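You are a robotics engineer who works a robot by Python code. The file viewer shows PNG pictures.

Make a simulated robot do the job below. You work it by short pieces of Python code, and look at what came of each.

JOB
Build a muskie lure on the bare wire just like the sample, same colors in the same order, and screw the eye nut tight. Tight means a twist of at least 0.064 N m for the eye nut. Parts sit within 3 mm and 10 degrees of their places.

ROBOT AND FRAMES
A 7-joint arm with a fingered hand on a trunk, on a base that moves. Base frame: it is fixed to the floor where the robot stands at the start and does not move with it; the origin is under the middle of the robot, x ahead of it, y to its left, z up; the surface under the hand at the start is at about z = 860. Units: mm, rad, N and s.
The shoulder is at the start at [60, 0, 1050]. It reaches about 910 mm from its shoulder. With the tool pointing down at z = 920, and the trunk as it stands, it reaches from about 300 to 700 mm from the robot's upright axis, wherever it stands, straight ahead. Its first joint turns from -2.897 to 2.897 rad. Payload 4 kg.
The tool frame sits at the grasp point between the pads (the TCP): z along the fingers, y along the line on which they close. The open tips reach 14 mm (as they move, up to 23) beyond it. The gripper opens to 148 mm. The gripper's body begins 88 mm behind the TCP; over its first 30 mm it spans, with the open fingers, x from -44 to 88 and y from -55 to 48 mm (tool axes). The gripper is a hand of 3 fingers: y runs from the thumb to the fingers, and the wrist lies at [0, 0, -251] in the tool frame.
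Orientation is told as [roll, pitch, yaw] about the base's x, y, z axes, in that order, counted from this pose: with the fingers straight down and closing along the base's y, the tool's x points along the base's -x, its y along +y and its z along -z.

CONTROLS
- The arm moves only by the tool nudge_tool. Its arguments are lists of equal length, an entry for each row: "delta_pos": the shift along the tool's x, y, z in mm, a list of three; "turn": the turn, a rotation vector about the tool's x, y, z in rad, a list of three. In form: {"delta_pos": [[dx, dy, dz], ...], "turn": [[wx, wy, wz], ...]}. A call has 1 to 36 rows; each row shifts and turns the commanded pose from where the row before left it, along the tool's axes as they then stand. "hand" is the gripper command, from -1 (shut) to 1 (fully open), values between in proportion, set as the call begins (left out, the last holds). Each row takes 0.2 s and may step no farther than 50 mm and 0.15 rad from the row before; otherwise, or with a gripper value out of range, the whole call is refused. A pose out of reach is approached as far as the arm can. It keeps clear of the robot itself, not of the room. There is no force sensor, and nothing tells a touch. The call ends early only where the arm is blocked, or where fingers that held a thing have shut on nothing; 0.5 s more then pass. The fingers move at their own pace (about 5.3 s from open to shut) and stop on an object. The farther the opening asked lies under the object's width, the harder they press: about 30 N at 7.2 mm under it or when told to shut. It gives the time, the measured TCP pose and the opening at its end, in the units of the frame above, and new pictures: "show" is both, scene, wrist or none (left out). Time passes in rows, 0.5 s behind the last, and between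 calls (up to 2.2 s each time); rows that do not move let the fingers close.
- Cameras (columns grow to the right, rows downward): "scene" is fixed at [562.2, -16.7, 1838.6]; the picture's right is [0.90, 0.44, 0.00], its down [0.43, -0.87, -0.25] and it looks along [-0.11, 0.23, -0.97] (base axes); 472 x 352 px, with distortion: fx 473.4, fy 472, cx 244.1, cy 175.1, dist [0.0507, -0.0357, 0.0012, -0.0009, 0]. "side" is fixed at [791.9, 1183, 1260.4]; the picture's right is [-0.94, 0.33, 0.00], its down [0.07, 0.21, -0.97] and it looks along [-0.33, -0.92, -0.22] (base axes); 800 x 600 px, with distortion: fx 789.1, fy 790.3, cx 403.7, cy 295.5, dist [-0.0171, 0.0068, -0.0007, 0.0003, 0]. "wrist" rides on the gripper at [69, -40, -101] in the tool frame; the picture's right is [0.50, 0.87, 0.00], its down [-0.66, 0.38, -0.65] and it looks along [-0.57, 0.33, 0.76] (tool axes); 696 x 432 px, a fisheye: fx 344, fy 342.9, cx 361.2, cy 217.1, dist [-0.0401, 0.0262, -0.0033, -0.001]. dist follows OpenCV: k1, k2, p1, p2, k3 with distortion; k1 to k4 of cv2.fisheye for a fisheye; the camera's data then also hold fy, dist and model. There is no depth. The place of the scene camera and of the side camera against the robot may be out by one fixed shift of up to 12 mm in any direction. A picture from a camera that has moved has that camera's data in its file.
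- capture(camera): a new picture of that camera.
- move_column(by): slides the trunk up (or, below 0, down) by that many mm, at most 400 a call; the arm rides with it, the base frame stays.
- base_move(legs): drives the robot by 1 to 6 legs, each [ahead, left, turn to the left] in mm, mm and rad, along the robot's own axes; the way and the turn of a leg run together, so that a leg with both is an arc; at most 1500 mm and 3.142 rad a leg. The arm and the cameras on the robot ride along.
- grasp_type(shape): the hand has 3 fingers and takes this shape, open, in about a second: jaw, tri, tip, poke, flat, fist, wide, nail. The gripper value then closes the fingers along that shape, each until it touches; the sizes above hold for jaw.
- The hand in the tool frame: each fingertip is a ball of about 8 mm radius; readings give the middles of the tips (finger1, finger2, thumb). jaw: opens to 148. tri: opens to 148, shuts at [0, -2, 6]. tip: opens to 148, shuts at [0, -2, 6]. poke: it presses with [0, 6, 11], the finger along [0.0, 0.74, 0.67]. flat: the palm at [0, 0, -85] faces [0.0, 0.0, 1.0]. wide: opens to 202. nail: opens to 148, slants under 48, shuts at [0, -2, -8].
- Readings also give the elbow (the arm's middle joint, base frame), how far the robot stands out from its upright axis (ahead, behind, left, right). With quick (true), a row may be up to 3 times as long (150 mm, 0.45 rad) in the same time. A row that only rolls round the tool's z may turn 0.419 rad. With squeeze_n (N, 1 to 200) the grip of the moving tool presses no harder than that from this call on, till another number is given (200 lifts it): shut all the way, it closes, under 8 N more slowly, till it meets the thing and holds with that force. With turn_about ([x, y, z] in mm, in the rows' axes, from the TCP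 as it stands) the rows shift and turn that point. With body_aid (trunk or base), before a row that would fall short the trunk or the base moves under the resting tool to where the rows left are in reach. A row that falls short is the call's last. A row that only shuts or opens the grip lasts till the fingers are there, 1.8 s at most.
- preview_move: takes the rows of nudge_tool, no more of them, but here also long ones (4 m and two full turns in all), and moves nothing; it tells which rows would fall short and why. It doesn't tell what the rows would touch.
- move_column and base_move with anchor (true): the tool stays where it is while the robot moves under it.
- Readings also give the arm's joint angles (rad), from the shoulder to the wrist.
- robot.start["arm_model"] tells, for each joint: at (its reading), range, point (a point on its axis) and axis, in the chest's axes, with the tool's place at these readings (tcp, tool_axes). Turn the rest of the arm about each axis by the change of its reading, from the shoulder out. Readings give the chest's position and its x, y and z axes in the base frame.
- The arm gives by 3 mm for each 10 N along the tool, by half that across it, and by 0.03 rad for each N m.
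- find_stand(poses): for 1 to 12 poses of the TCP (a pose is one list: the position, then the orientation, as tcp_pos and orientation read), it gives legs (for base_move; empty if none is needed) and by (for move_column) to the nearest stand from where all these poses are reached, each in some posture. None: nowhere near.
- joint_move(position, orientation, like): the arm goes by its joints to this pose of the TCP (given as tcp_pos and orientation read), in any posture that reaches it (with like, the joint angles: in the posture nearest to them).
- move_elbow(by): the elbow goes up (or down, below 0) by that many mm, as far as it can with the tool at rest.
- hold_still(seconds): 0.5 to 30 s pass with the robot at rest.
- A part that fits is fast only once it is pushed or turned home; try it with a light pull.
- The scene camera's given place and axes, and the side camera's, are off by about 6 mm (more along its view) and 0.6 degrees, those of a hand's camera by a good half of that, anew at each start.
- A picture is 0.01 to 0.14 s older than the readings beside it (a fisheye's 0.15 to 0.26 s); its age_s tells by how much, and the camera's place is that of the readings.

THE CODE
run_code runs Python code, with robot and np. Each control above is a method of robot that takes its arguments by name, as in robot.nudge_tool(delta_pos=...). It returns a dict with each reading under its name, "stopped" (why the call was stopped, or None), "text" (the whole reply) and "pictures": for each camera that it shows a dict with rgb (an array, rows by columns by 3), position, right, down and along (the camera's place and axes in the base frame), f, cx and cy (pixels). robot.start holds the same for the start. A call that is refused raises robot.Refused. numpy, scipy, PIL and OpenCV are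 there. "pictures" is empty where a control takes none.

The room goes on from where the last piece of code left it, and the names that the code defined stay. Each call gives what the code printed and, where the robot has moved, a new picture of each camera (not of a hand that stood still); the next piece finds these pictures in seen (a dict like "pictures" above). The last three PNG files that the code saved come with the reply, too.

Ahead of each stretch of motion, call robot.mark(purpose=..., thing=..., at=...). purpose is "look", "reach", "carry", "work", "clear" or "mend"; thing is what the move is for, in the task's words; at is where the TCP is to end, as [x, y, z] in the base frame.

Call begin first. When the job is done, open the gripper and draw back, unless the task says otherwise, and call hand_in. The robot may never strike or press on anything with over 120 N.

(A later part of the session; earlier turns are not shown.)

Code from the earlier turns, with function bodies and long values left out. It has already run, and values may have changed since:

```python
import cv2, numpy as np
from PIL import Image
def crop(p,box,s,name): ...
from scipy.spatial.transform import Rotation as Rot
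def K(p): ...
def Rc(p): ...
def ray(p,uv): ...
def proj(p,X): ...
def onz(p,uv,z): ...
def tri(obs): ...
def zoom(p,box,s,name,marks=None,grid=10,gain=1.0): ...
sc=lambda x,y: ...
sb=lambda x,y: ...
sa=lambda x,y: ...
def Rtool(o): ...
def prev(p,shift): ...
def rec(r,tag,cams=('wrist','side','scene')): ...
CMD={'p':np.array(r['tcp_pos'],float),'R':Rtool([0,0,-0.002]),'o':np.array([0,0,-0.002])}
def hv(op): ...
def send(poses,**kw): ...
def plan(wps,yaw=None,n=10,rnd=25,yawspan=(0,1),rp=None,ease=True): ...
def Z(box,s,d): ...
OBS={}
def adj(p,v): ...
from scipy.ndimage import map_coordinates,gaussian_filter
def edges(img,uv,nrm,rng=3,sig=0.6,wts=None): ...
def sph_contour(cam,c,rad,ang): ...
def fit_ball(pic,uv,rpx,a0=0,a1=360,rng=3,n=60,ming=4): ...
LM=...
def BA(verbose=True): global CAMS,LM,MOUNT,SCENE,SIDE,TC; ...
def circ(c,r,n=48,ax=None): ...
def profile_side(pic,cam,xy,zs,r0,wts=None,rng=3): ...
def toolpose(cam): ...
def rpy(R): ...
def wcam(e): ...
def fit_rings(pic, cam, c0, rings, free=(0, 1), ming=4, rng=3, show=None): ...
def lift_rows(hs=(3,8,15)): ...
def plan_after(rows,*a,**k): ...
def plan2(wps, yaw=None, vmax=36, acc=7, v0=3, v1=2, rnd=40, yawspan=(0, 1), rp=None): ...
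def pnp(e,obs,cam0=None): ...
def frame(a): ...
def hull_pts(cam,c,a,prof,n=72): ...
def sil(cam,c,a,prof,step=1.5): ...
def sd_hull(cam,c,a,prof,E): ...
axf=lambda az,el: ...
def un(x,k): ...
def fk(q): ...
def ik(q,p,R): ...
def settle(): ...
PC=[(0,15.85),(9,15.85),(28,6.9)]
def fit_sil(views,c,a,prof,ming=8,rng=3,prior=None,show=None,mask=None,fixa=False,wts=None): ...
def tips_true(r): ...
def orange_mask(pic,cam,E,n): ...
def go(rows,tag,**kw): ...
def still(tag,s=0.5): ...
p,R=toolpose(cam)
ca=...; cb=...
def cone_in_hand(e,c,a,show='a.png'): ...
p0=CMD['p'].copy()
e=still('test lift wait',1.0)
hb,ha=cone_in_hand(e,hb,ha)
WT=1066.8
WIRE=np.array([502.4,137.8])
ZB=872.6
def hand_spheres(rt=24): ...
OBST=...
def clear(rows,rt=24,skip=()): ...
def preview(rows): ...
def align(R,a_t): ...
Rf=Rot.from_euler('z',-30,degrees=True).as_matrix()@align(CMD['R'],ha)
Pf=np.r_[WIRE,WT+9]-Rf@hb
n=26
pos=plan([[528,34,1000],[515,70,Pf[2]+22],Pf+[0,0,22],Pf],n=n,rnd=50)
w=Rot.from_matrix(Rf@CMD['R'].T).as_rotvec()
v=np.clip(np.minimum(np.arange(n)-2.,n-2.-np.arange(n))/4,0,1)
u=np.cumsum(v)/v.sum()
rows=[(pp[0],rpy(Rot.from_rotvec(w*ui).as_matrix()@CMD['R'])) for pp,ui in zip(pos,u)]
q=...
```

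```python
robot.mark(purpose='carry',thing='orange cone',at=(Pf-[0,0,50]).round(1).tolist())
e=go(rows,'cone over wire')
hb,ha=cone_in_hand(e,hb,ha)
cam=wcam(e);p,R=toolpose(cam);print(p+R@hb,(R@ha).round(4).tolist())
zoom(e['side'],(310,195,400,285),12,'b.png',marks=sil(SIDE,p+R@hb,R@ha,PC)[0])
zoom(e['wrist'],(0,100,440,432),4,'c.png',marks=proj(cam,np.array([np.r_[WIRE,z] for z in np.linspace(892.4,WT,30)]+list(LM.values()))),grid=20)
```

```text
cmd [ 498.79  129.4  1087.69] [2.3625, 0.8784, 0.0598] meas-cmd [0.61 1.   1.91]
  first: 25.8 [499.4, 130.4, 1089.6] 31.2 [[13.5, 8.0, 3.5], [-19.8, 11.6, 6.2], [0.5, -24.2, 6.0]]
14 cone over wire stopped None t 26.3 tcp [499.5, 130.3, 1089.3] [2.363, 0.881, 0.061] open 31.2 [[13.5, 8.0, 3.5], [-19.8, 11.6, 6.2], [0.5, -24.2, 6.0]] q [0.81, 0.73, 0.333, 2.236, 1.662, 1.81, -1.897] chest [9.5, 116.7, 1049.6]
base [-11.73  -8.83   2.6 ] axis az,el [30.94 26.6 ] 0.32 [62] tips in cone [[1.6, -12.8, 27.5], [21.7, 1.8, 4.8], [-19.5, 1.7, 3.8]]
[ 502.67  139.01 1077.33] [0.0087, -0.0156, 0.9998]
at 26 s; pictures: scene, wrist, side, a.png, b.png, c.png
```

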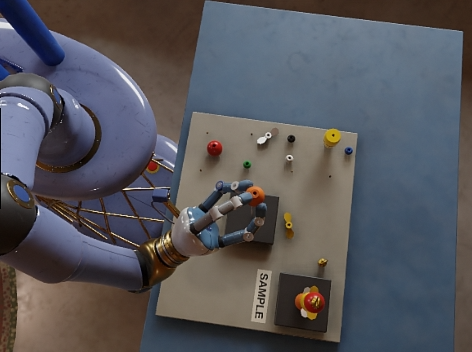

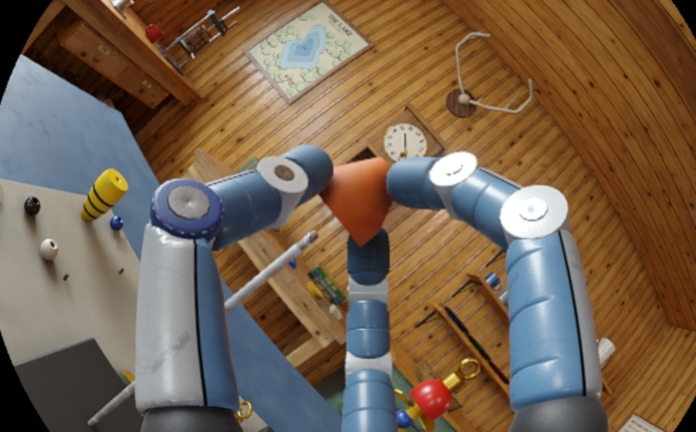

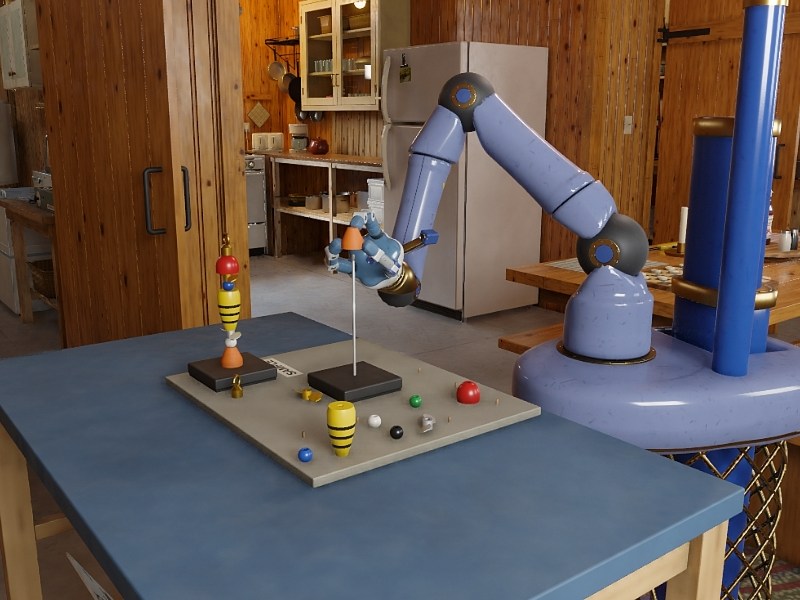

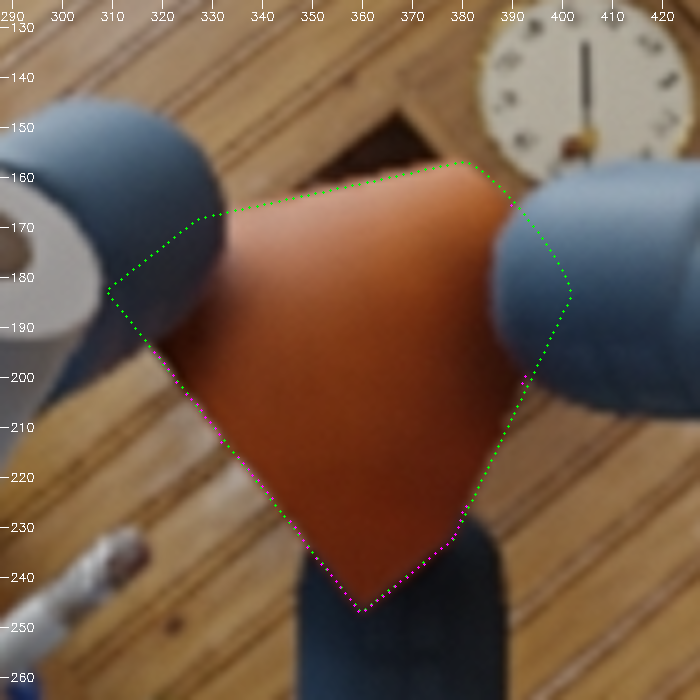

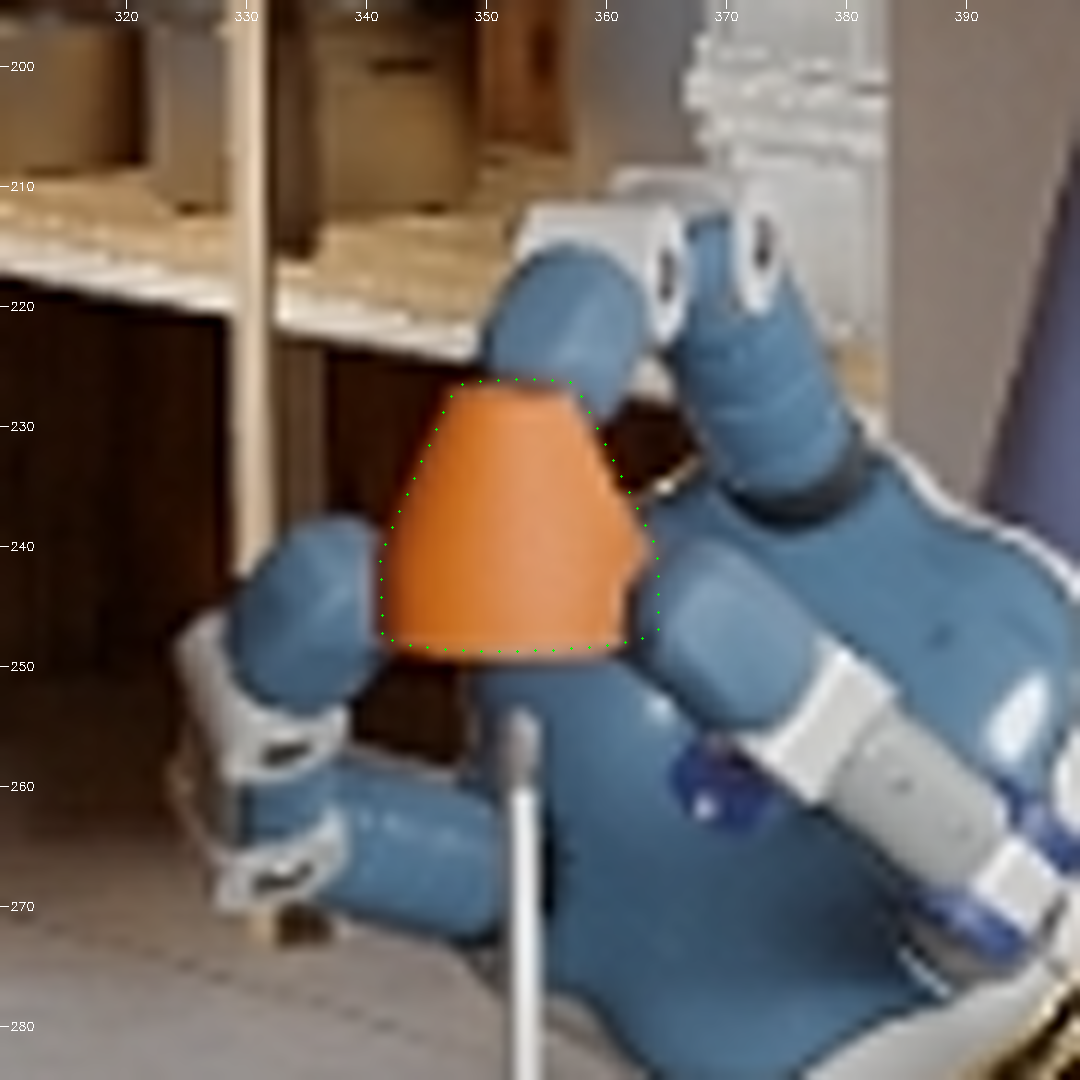

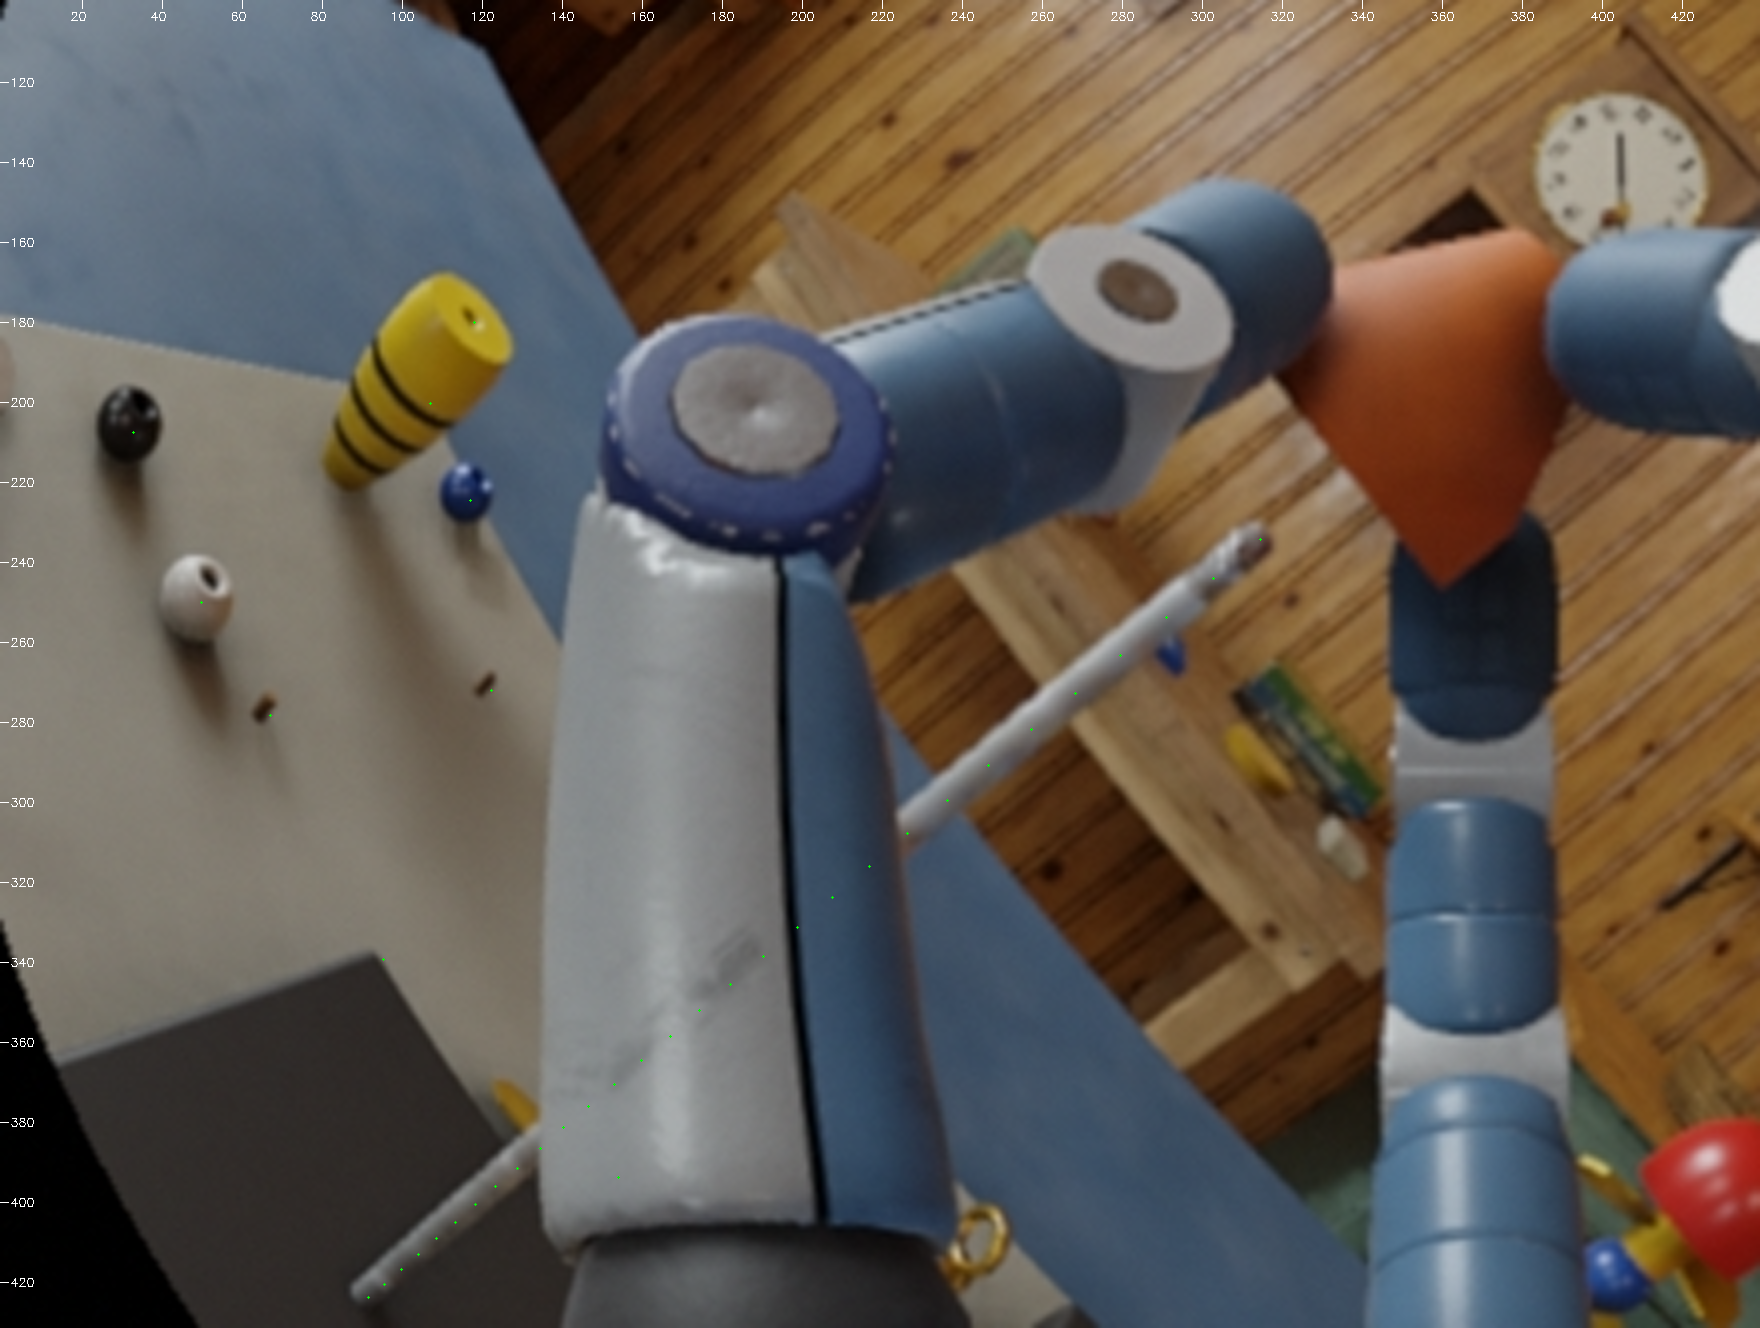

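```python
OBS[14]=Z((0,100),4,dict(black=(129,424),white=(196,599),blue=(467,492),pD=(264,709),pE=(485,685),yellow=(472,318),sNE=(375,951),wb=(363,1293)))
OBS[14]['wt']=np.array([314.2,233.6])
BA(verbose=False);WIRE=LM['wt'][:2].copy();print(LM['wb'],LM['wt'],LM['white'],LM['La'])
def wire_resid(pic,cam,zs,ming=6):
    o,l=profile_side(pic,cam,WIRE,zs,2.0,rng=2.5);k=(o[:,3]>ming)&(o[:,4]>ming);return o[k],l
cam=CAMS[14]
o,l=wire_resid(e['wrist'],cam,np.r_[np.arange(900,940,6),np.arange(1022,1066,3)]);print(o,l)
p,R=toolpose(cam);print(p-CMD['p'],Rot.from_matrix(R@CMD['R'].T).as_rotvec().round(4).tolist())
def notfinger(pic,cam,E,n):
    im=pic['rgb'].astype(float);s=lambda Q:np.stack([map_coordinates(im[...,c],[Q[:,1],Q[:,0]],order=1) for c in range(3)],-1)
    a=s(E-1.5*n);return a[:,0]>1.3*a[:,2]
cb,ca,sd,n=fit_sil([(e['wrist'],cam),(e['side'],SIDE)],p+R@hb,R@ha,PC,show='a.png',mask=notfinger,rng=1.5);print(cb,ca.round(4).tolist(),sd,n,cb[:2]-WIRE)
cb2,ca2,sd,n=fit_sil([(e['wrist'],cam)],p+R@hb,R@ha,PC,mask=notfinger,rng=1.5);print(cb2,ca2.round(4).tolist(),sd,n,cb2[:2]-WIRE)
zs=np.arange(1088,1104,2.);print(profile_side(e['side'],SIDE,WIRE,zs,15.85-(zs-cb[2]-9)*.47,rng=2,wts=[-1,0,1]))
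print(profile_side(e['side'],SIDE,WIRE,np.arange(1040,1066,3.),2,rng=1.5)[0])
```

```text
rms 0.5621859847195605 mount [-3.39 -1.63  1.99  2.55  2.93 -0.83] TC [ 67.52 -42.91 -98.43] scene [ 1.44 -5.    5.28 -3.12 -2.31 -1.43] side [-1.12  3.96  7.24  1.3  -3.47 -4.51] tp [ 1.88 -0.36  0.32]
[[-0.09 -0.01  0.34  0.29  0.09  0.59]
 [-0.31 -0.55 -0.79  1.19  0.92  0.08]
 [ 0.23  0.76  0.2  -1.75 -0.14  1.01]
 [ 0.06 -0.47 -0.22  0.99 -0.12  0.05]
 [ 0.39  0.2   0.45 -0.54  0.34 -1.09]
 [-0.14  0.13 -0.08 -0.48 -1.01 -0.11]
 [ 0.04  0.04  0.02 -0.46  0.3  -1.58]]
big 1 bSW [-0.71  1.15]
[502.01 137.86 892.43] [ 502.03  137.79 1066.82] [517.3  283.94 879.76] [590.14 -44.54 872.31]
[[ 900.     -0.19    1.86   68.28   29.96]
 [ 912.     -0.35    1.7    66.82   21.01]
 [ 924.      0.08    2.18   67.68   20.33]
 [ 930.      0.1     2.2    72.91   21.45]
 [ 936.      0.15    2.15   68.96   29.75]
 [1022.     -0.28    1.72   56.21   13.99]
 [1028.      0.26    2.18   74.65   15.53]
 [1031.      0.24    2.08   76.38   20.94]
 [1034.      0.18    2.18   79.67   18.58]
 [1037.      0.08    2.12   93.34   27.05]
 [1040.      0.1     2.06   90.82   17.5 ]
 [1043.      0.25    2.14   53.92   16.26]
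 [1049.     -0.25    1.71   61.02   15.21]
 [1052.      0.16    2.08   64.48   25.65]
 [1055.      0.12    2.     82.44   16.01]
 [1058.      0.14    2.02   74.72   20.81]
 [1061.      0.23    1.85   45.51   26.82]
 [1064.      0.17    1.9    52.27   37.82]] [ 0.4  -0.92  0.  ]
[0.33 1.11 1.43] [0.0019, 0.0032, -0.0007]
[ 503.02  139.03 1077.28] [0.0009, 0.0005, 1.0] 0.4450076614941704 [127, 47] [0.99 1.24]
[ 502.6   138.9  1077.28] [0.0028, -0.0038, 1.0] 0.42558848794919574 [128] [0.56 1.11]
(array([[1088.  ,   -0.77,   14.84,   46.28,   54.36],
       [1090.  ,   -0.42,   13.97,   34.98,   51.74],
       [1092.  ,   -0.49,   13.09,   32.23,   38.66],
       [1094.  ,   -0.35,   12.02,   36.91,   36.97],
       [1096.  ,   -0.62,   11.21,   35.61,   33.42],
       [1098.  ,   -0.55,   10.34,   37.96,   27.71],
       [1100.  ,   -0.69,    8.99,   38.58,   31.86],
       [1102.  ,   -0.96,    8.19,   38.07,   41.96]]), array([-0.96,  0.27,  0.  ]))
[[1040.      0.28    1.44  169.75  154.02]
 [1043.      0.28    1.45  170.04  182.93]
 [1046.      0.35    1.38  149.14  220.11]
 [1049.      0.35    1.38  139.75  212.32]
 [1052.      0.35    1.38  138.42  208.12]
 [1055.      0.35    1.38  137.93  179.79]
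 [1058.      0.21    1.38  124.39  119.66]
 [1061.      0.07    1.52   53.85   53.33]
 [1064.      0.28    1.72   67.24   91.3 ]]
at 26 s; pictures: a.png
```

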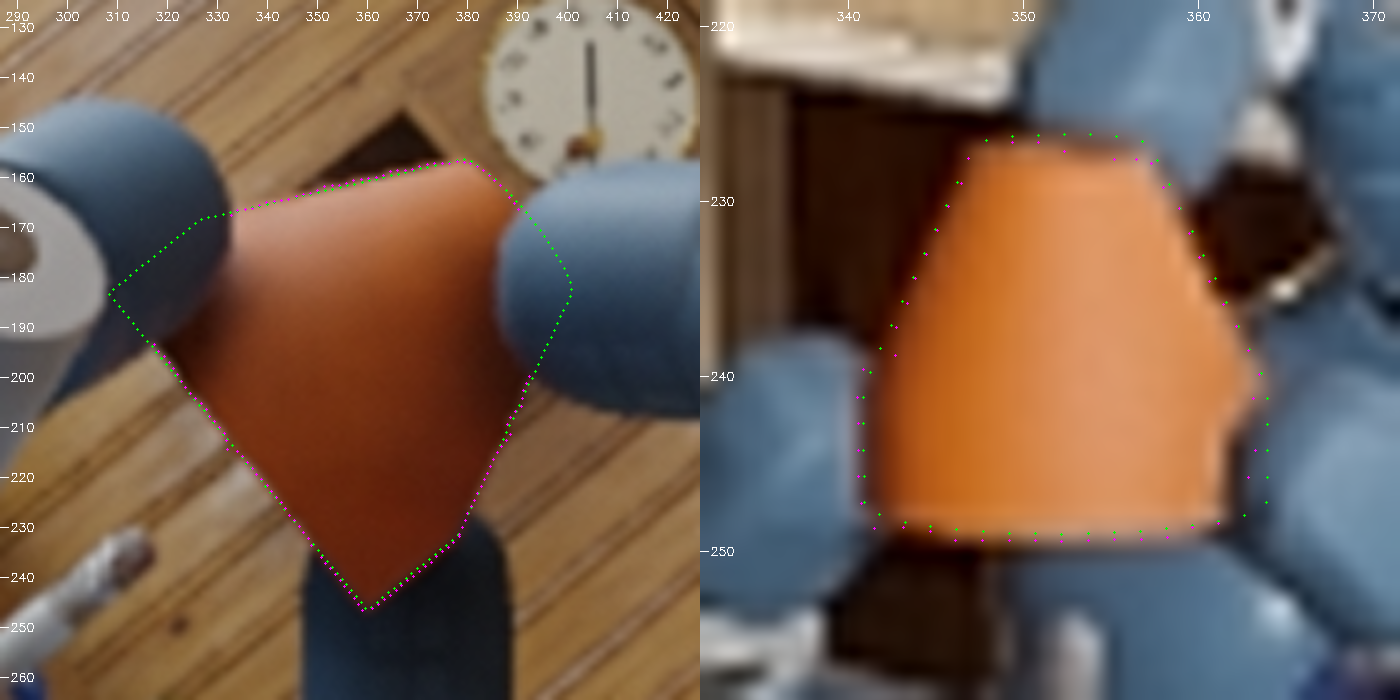

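```python
p0=CMD['p'].copy();d=np.array([-1.1,-1.45,0])
e=go([(p0+d*f+[0,0,-h],CMD['o']) for f,h in ((.7,2),(1,5),(1,7.5))],'cone at tip')
def cone_check(e):
    cam=wcam(e);p,R=toolpose(cam)
    o,l=wire_resid(e['wrist'],cam,np.arange(1030,1064,2),15);w1=np.median(o[:,1])
    cb,ca,sd,n=fit_sil([(e['wrist'],cam)],p+R@hb,R@ha,PC,mask=notfinger,rng=2.5)
    zs=cb[2]+np.arange(11,25,1.);o2,l2=profile_side(e['side'],SIDE,WIRE,zs,15.85-(zs-cb[2]-9)*.47,rng=2,wts=[-1,0,1])
    a=(cb[:2]-WIRE)@l[:2]-w1;b=np.mean(o2[:,1])-.15
    print('wire',o[:,1].round(2),'cone',cb,ca.round(3).tolist(),'in hand',R.T@(cb-p),'lat',a,b,'err',np.linalg.solve([l[:2],l2[:2]],[a,b]))
    m=np.vstack([sil(cam,cb,ca,PC)[0],proj(cam,np.array([cb+ca*s for s in np.arange(-40,45,1.)]))])
    Image.fromarray(np.hstack([zoom(e['wrist'],(270,120,430,280),6,None,marks=m),zoom(e['side'],(312,210,392,290),12,None)])).save('a.png')
cone_check(e)
```

```text
cmd [ 497.69  127.95 1080.19] [2.3625, 0.8784, 0.0598] meas-cmd [0.31 0.15 0.41]
  first: 27.3 [498.0, 128.1, 1080.6] 32.3 [[12.9, 8.2, 3.2], [-21.7, 11.3, 6.3], [0.5, -24.2, 6.0]]
15 cone at tip stopped None t 27.8 tcp [498.0, 128.0, 1080.6] [2.361, 0.881, 0.062] open 32.3 [[12.9, 8.2, 3.2], [-21.7, 11.3, 6.3], [0.5, -24.2, 6.0]] q [0.869, 0.771, 0.389, 2.227, 1.625, 1.768, -1.915] chest [9.5, 116.7, 1049.8]
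wire [0.22 0.14 0.36 0.42 0.2  0.39 0.51 0.37 0.35 0.41 0.25 0.29] cone [ 500.58  135.8  1069.39] [0.017, -0.027, 0.999] in hand [-11.6   -9.55   1.94] lat 0.8431939261318745 -0.9432317727310977 err [ 0.83 -0.55]
at 28 s; pictures: scene, wrist, side, a.png
```

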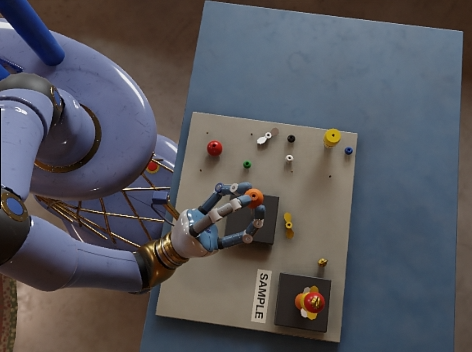

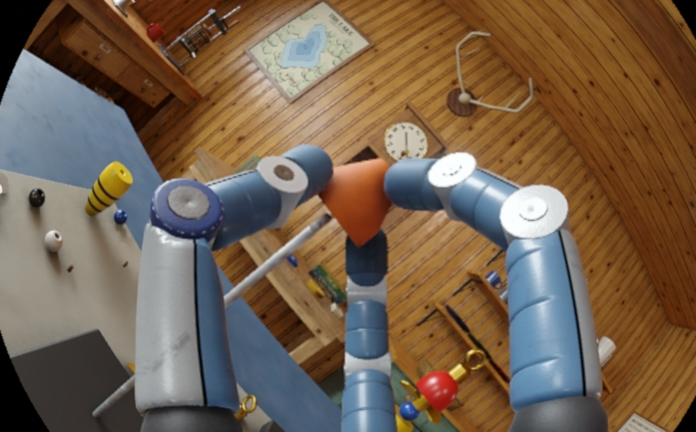

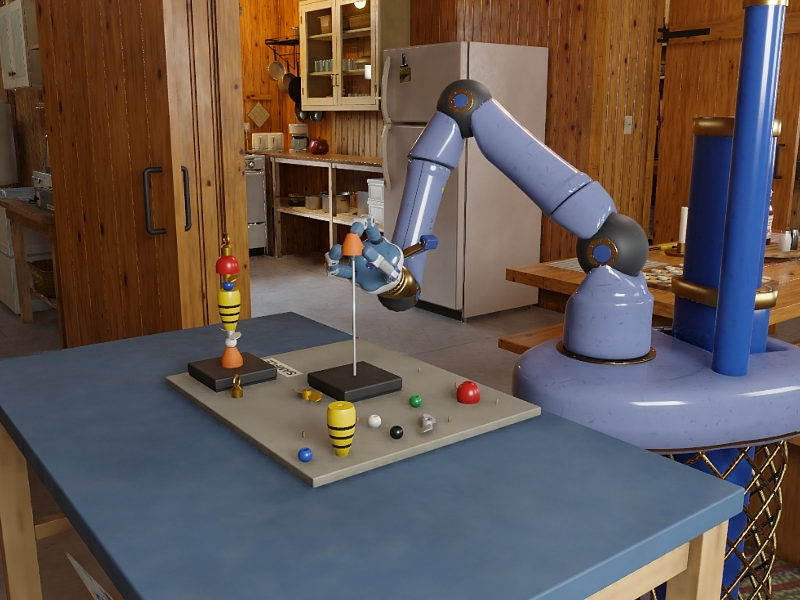

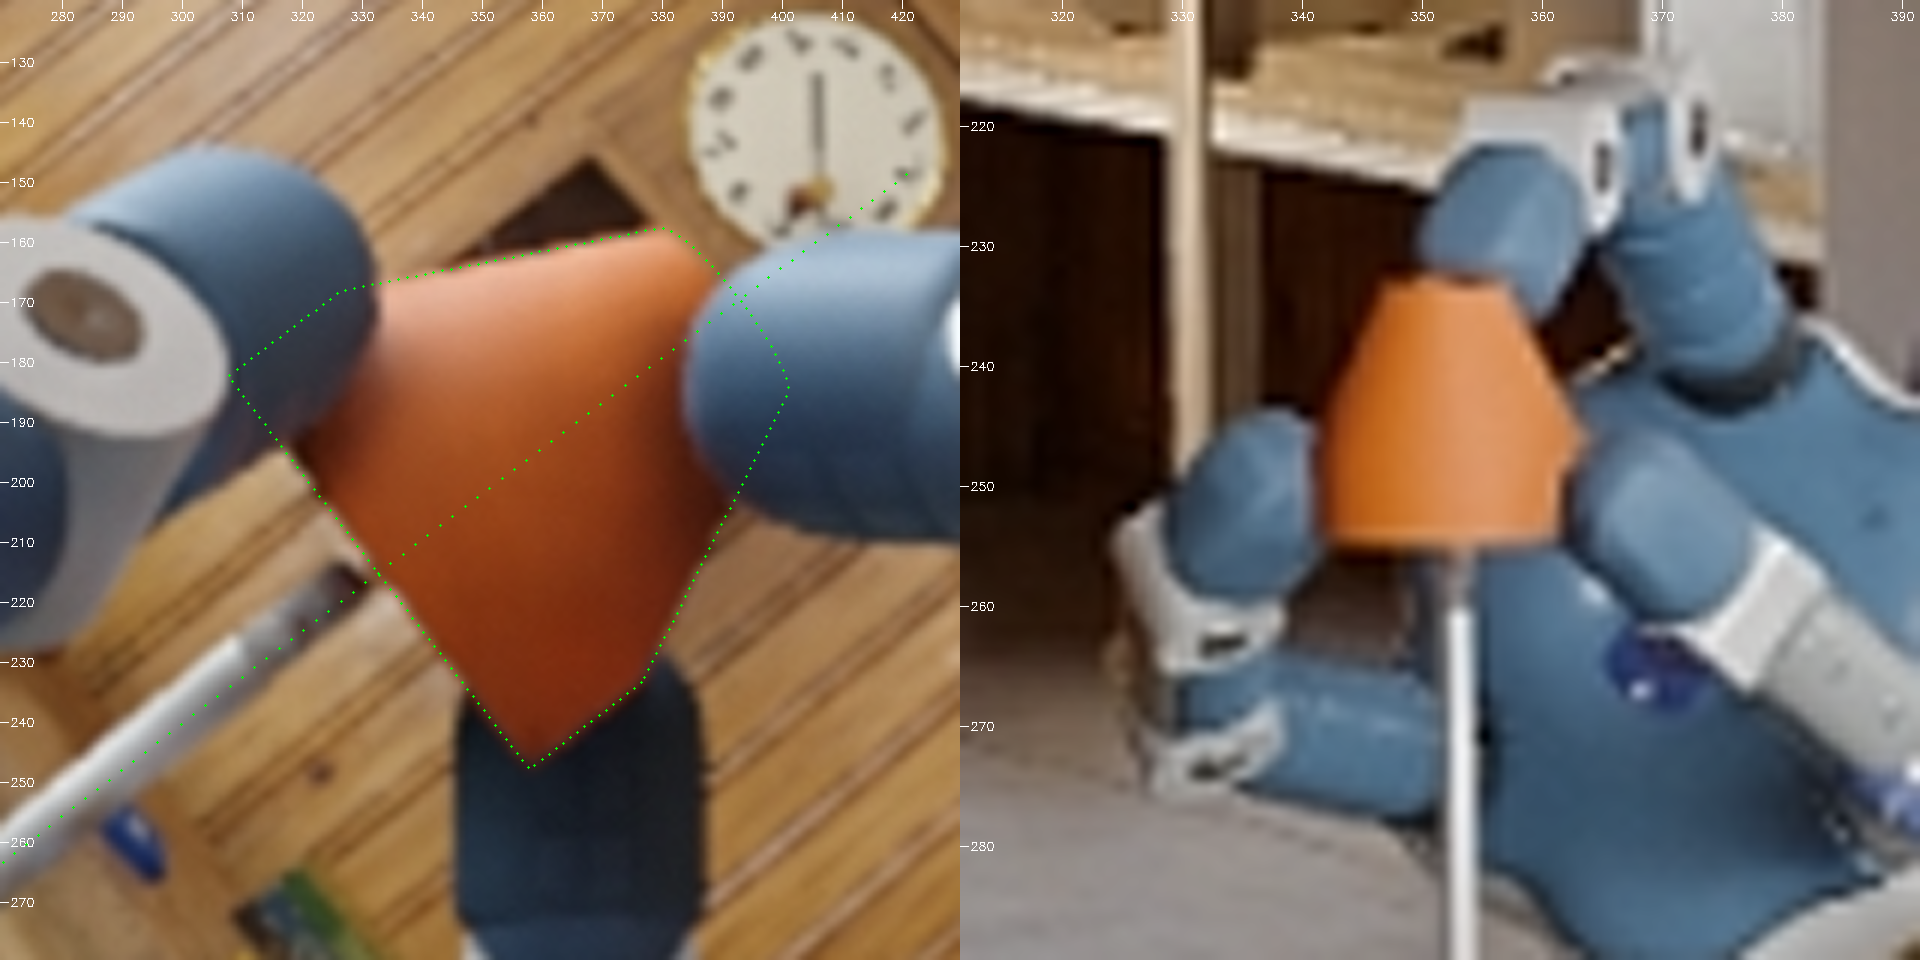

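```python
cam=wcam(e);p,R=toolpose(cam)
def msk(pic,cam,E,n):
    k=notfinger(pic,cam,E,n)
    if pic['model']!='fisheye':k&=~((E[:,0]>359)&(E[:,1]>246))
    return k
cb,ca,sd,n=fit_sil([(e['wrist'],cam),(e['side'],SIDE),(seen['side'],SIDE)],[501.5,136.5,1069.3],[.03,-.02,1],PC,show='a.png',mask=msk,rng=1.5);print(cb,ca.round(4).tolist(),sd,n,cb[:2]-WIRE)
c2,a2,sd,n=fit_sil([(e['side'],SIDE),(seen['side'],SIDE)],cb,ca,PC,mask=msk,rng=1.5,prior=[2,.5,2,.1,.02],wts=[-1,0,1]);print(c2,a2.round(4).tolist(),sd,n,(c2[:2]-WIRE)@[-.96,.27],a2[:2]@[-.96,.27])
zs=1068.8+np.arange(11,26,1.);print(profile_side(e['side'],SIDE,WIRE,zs,15.85-(zs-1068.8-9)*.47,rng=2,wts=[-1,0,1])[0][:,1])
```

```text
[ 501.6   136.16 1069.44] [0.0186, -0.017, 0.9997] 0.5715367918472534 [126, 39, 40] [-0.43 -1.63]
[ 501.71  136.09 1068.18] [0.0358, -0.0201, 0.9992] 0.16695436970402003 [43, 43] -0.14517388390619462 -0.039766949912415944
[-0.91 -0.91 -0.63 -0.63 -0.7  -0.56 -0.49 -0.76 -0.56 -0.49 -0.76 -1.24 -1.03 -1.1  -1.24]
at 28 s; pictures: none, as the robot has not moved
```

```python
hb=R.T@(np.array([501.3,136.1,1069.3])-p)
Rn=align(CMD['R'],CMD['R'].T@(np.array([.032,-.015,1])/np.linalg.norm([.032,-.015,1])))
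pn=CMD['p']+CMD['R']@hb-Rn@hb+[-.1,.85,0];on=rpy(Rn);ha=Rn.T@[0,0,1.]
e=go([(pn+[0,0,-h],on) for h in (0,1,2.5,4,6,8,10)],'cone entering')
cone_check(e)
```

```text
cmd [ 497.2   128.99 1070.2 ] [2.3371, 0.8472, 0.0404] meas-cmd [-0.1  -0.49  0.5 ]
  first: 29.5 [497.1, 128.5, 1070.7] 32.3 [[12.9, 8.2, 3.2], [-20.8, 12.5, 6.3], [0.5, -24.2, 6.0]]
16 cone entering stopped None t 30.0 tcp [497.2, 128.5, 1070.7] [2.336, 0.848, 0.042] open 32.3 [[12.9, 8.2, 3.2], [-20.8, 12.5, 6.3], [0.5, -24.2, 6.0]] q [0.913, 0.833, 0.438, 2.208, 1.574, 1.73, -1.976] chest [10.1, 117.2, 1050.1]
wire [0.28 0.26 0.22 0.26 0.22 0.22 0.53] cone [ 499.62  136.9  1056.94] [-0.02, -0.01, 1.0] in hand [-11.6   -9.34   2.04] lat -0.42168134110608313 0.5508385701996571 err [-0.51  0.24]
at 30 s; pictures: scene, wrist, side, a.png
```

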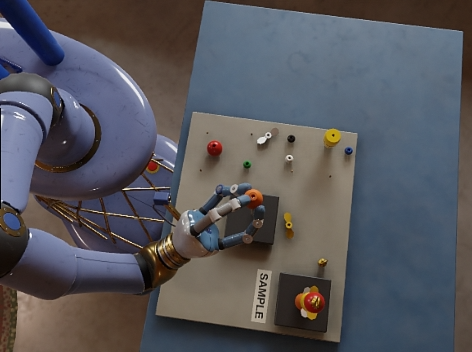

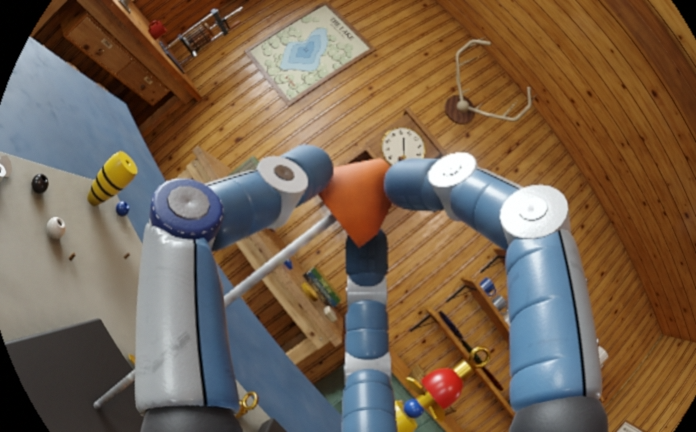

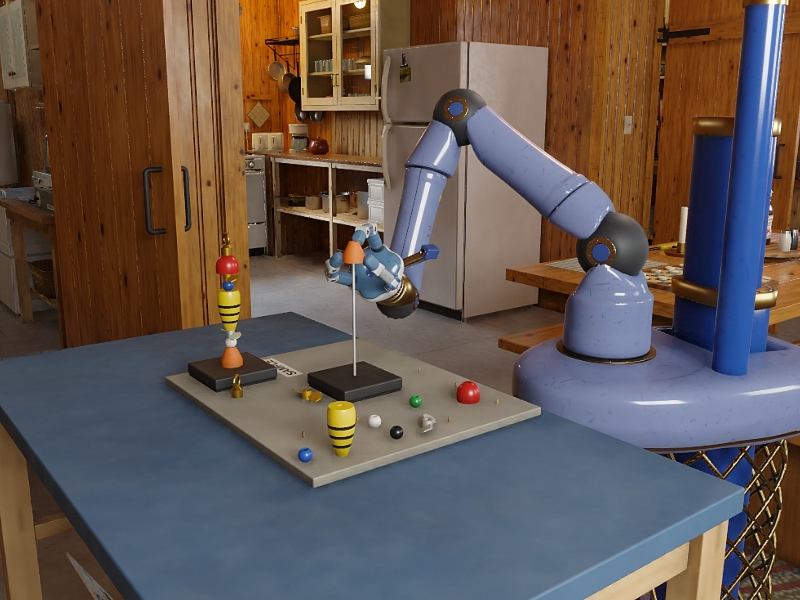

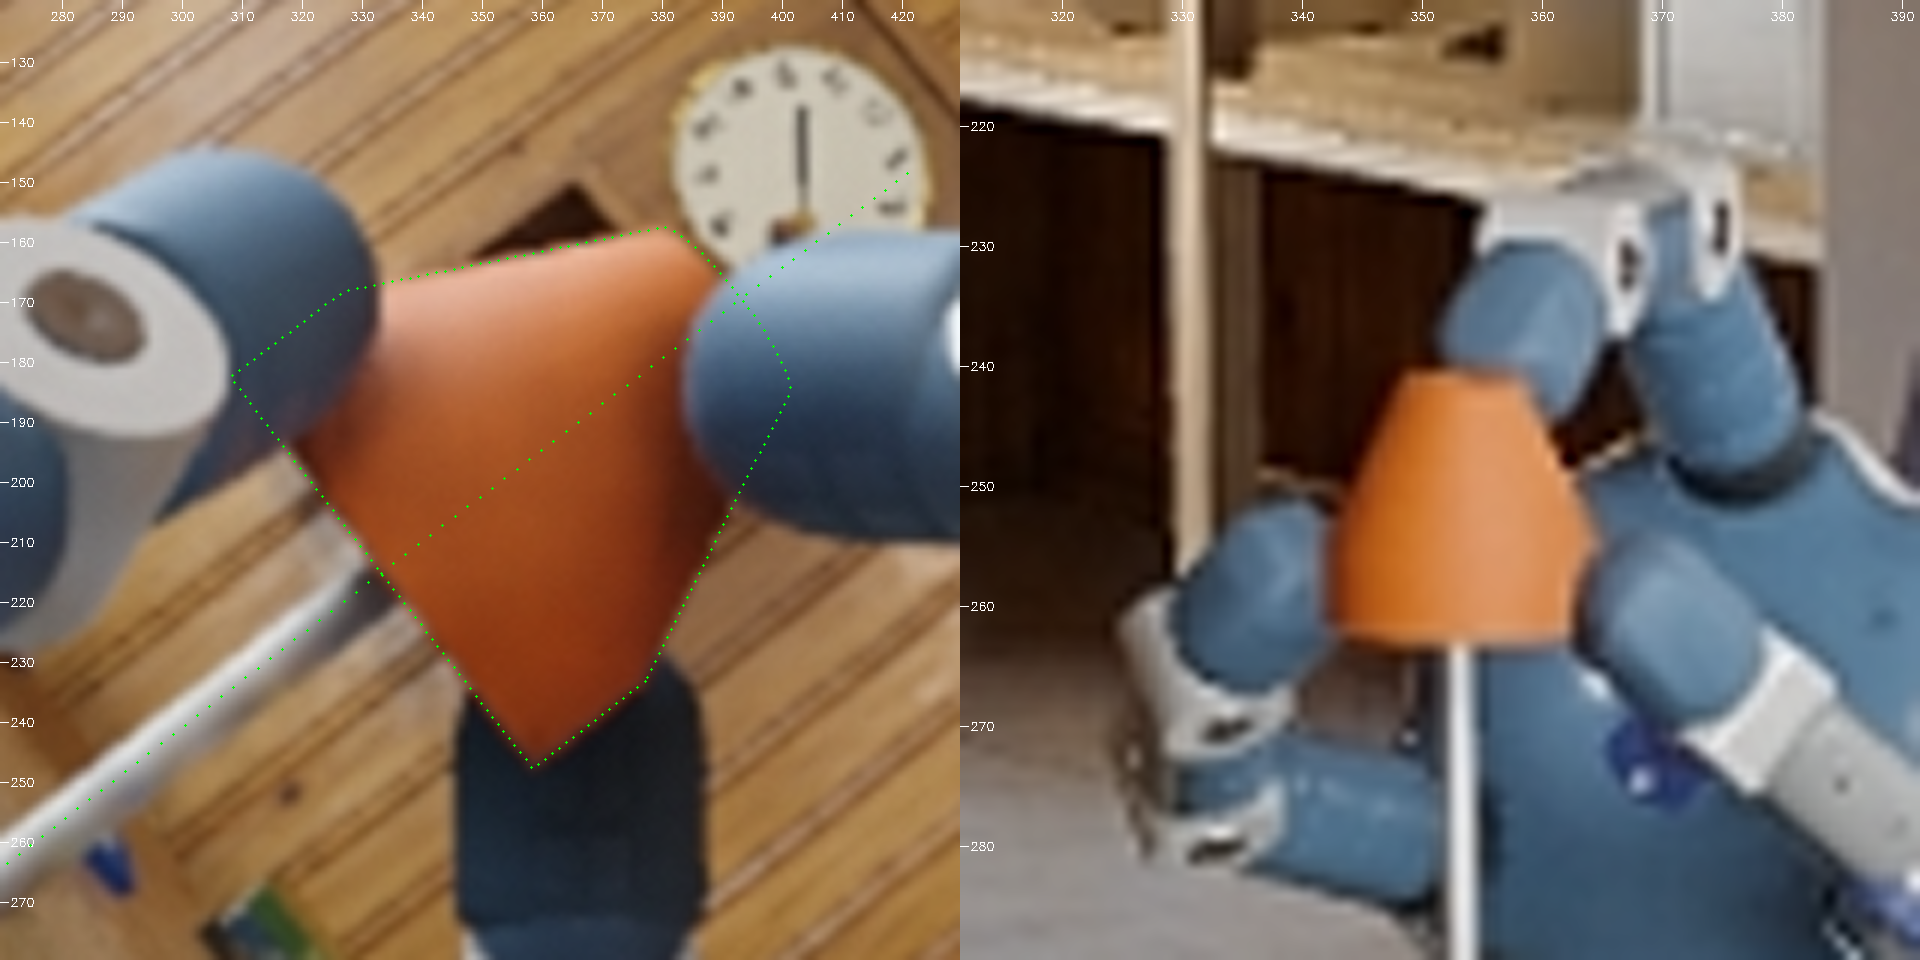

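```python
p0=CMD['p'].copy()
rows=[(p0+[.4,-.15,-h],CMD['o']) for h in (2,6,11,17,23,28,31)];print(clear(rows))
e=go(rows,'cone threaded');cone_check(e)
ok=abs(e['r']['tcp_pos'][2]-CMD['p'][2])<3
if ok:
    robot.mark(purpose='clear',thing='orange cone',at=CMD['p'].round(1).tolist())
    e=go([(CMD['p'],CMD['o'])],'cone released',hand=hv(46))
    zoom(e['side'],(290,220,430,400),6,'b.png')
```

```text
{'wire': (4.3, 5), 'sample': (115.1, 0), 'sprop1': (112.6, 6), 'sprop2': (103.1, 0), 'yellow': (220.6, 6), 'red': (139.0, 6), 'board': (9.4, 6), 'stand': (54.9, 6)}
cmd [ 497.6   128.84 1039.2 ] [2.3371, 0.8472, 0.0404] meas-cmd [-0.6   1.26 -0.9 ]
  first: 31.6 [497.0, 130.1, 1038.3] 31.9 [[12.9, 8.2, 3.2], [-20.8, 12.5, 6.3], [-0.1, -24.1, 5.3]]
17 cone threaded stopped None t 32.1 tcp [496.9, 130.1, 1038.4] [2.336, 0.848, 0.042] open 31.9 [[12.9, 8.2, 3.2], [-20.8, 12.5, 6.3], [-0.1, -24.1, 5.3]] q [0.894, 0.925, 0.412, 2.175, 1.538, 1.726, -2.033] chest [10.1, 117.2, 1050.1]
numpy/_core/fromnumeric.py:3860: RuntimeWarning: Mean of empty slice.
  return _methods._mean(a, axis=axis, dtype=dtype,
numpy/_core/_methods.py:144: RuntimeWarning: invalid value encountered in scalar divide
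  ret = ret.dtype.type(ret / rcount)
wire [] cone [ 500.84  137.92 1026.52] [-0.021, -0.001, 1.0] in hand [-11.82  -8.76   2.14] lat nan 0.07973879892142377 err [nan nan]
cmd [ 497.6   128.84 1039.2 ] [2.3371, 0.8472, 0.0404] meas-cmd [-0.7   1.36 -0.8 ]
  first: 33.4 [496.9, 130.2, 1038.4] 45.9 [[25.9, 15.1, 5.7], [-26.5, 14.9, 5.5], [0.5, -30.8, 5.5]]
18 cone released stopped None t 33.9 tcp [496.9, 130.2, 1038.4] [2.336, 0.848, 0.042] open 46.4 [[25.9, 15.1, 5.7], [-26.5, 14.9, 5.5], [0.5, -30.8, 5.5]] q [0.892, 0.925, 0.412, 2.175, 1.538, 1.726, -2.033] chest [10.1, 117.2, 1050.1]
at 34 s; pictures: scene, wrist, side, a.png, b.png
```

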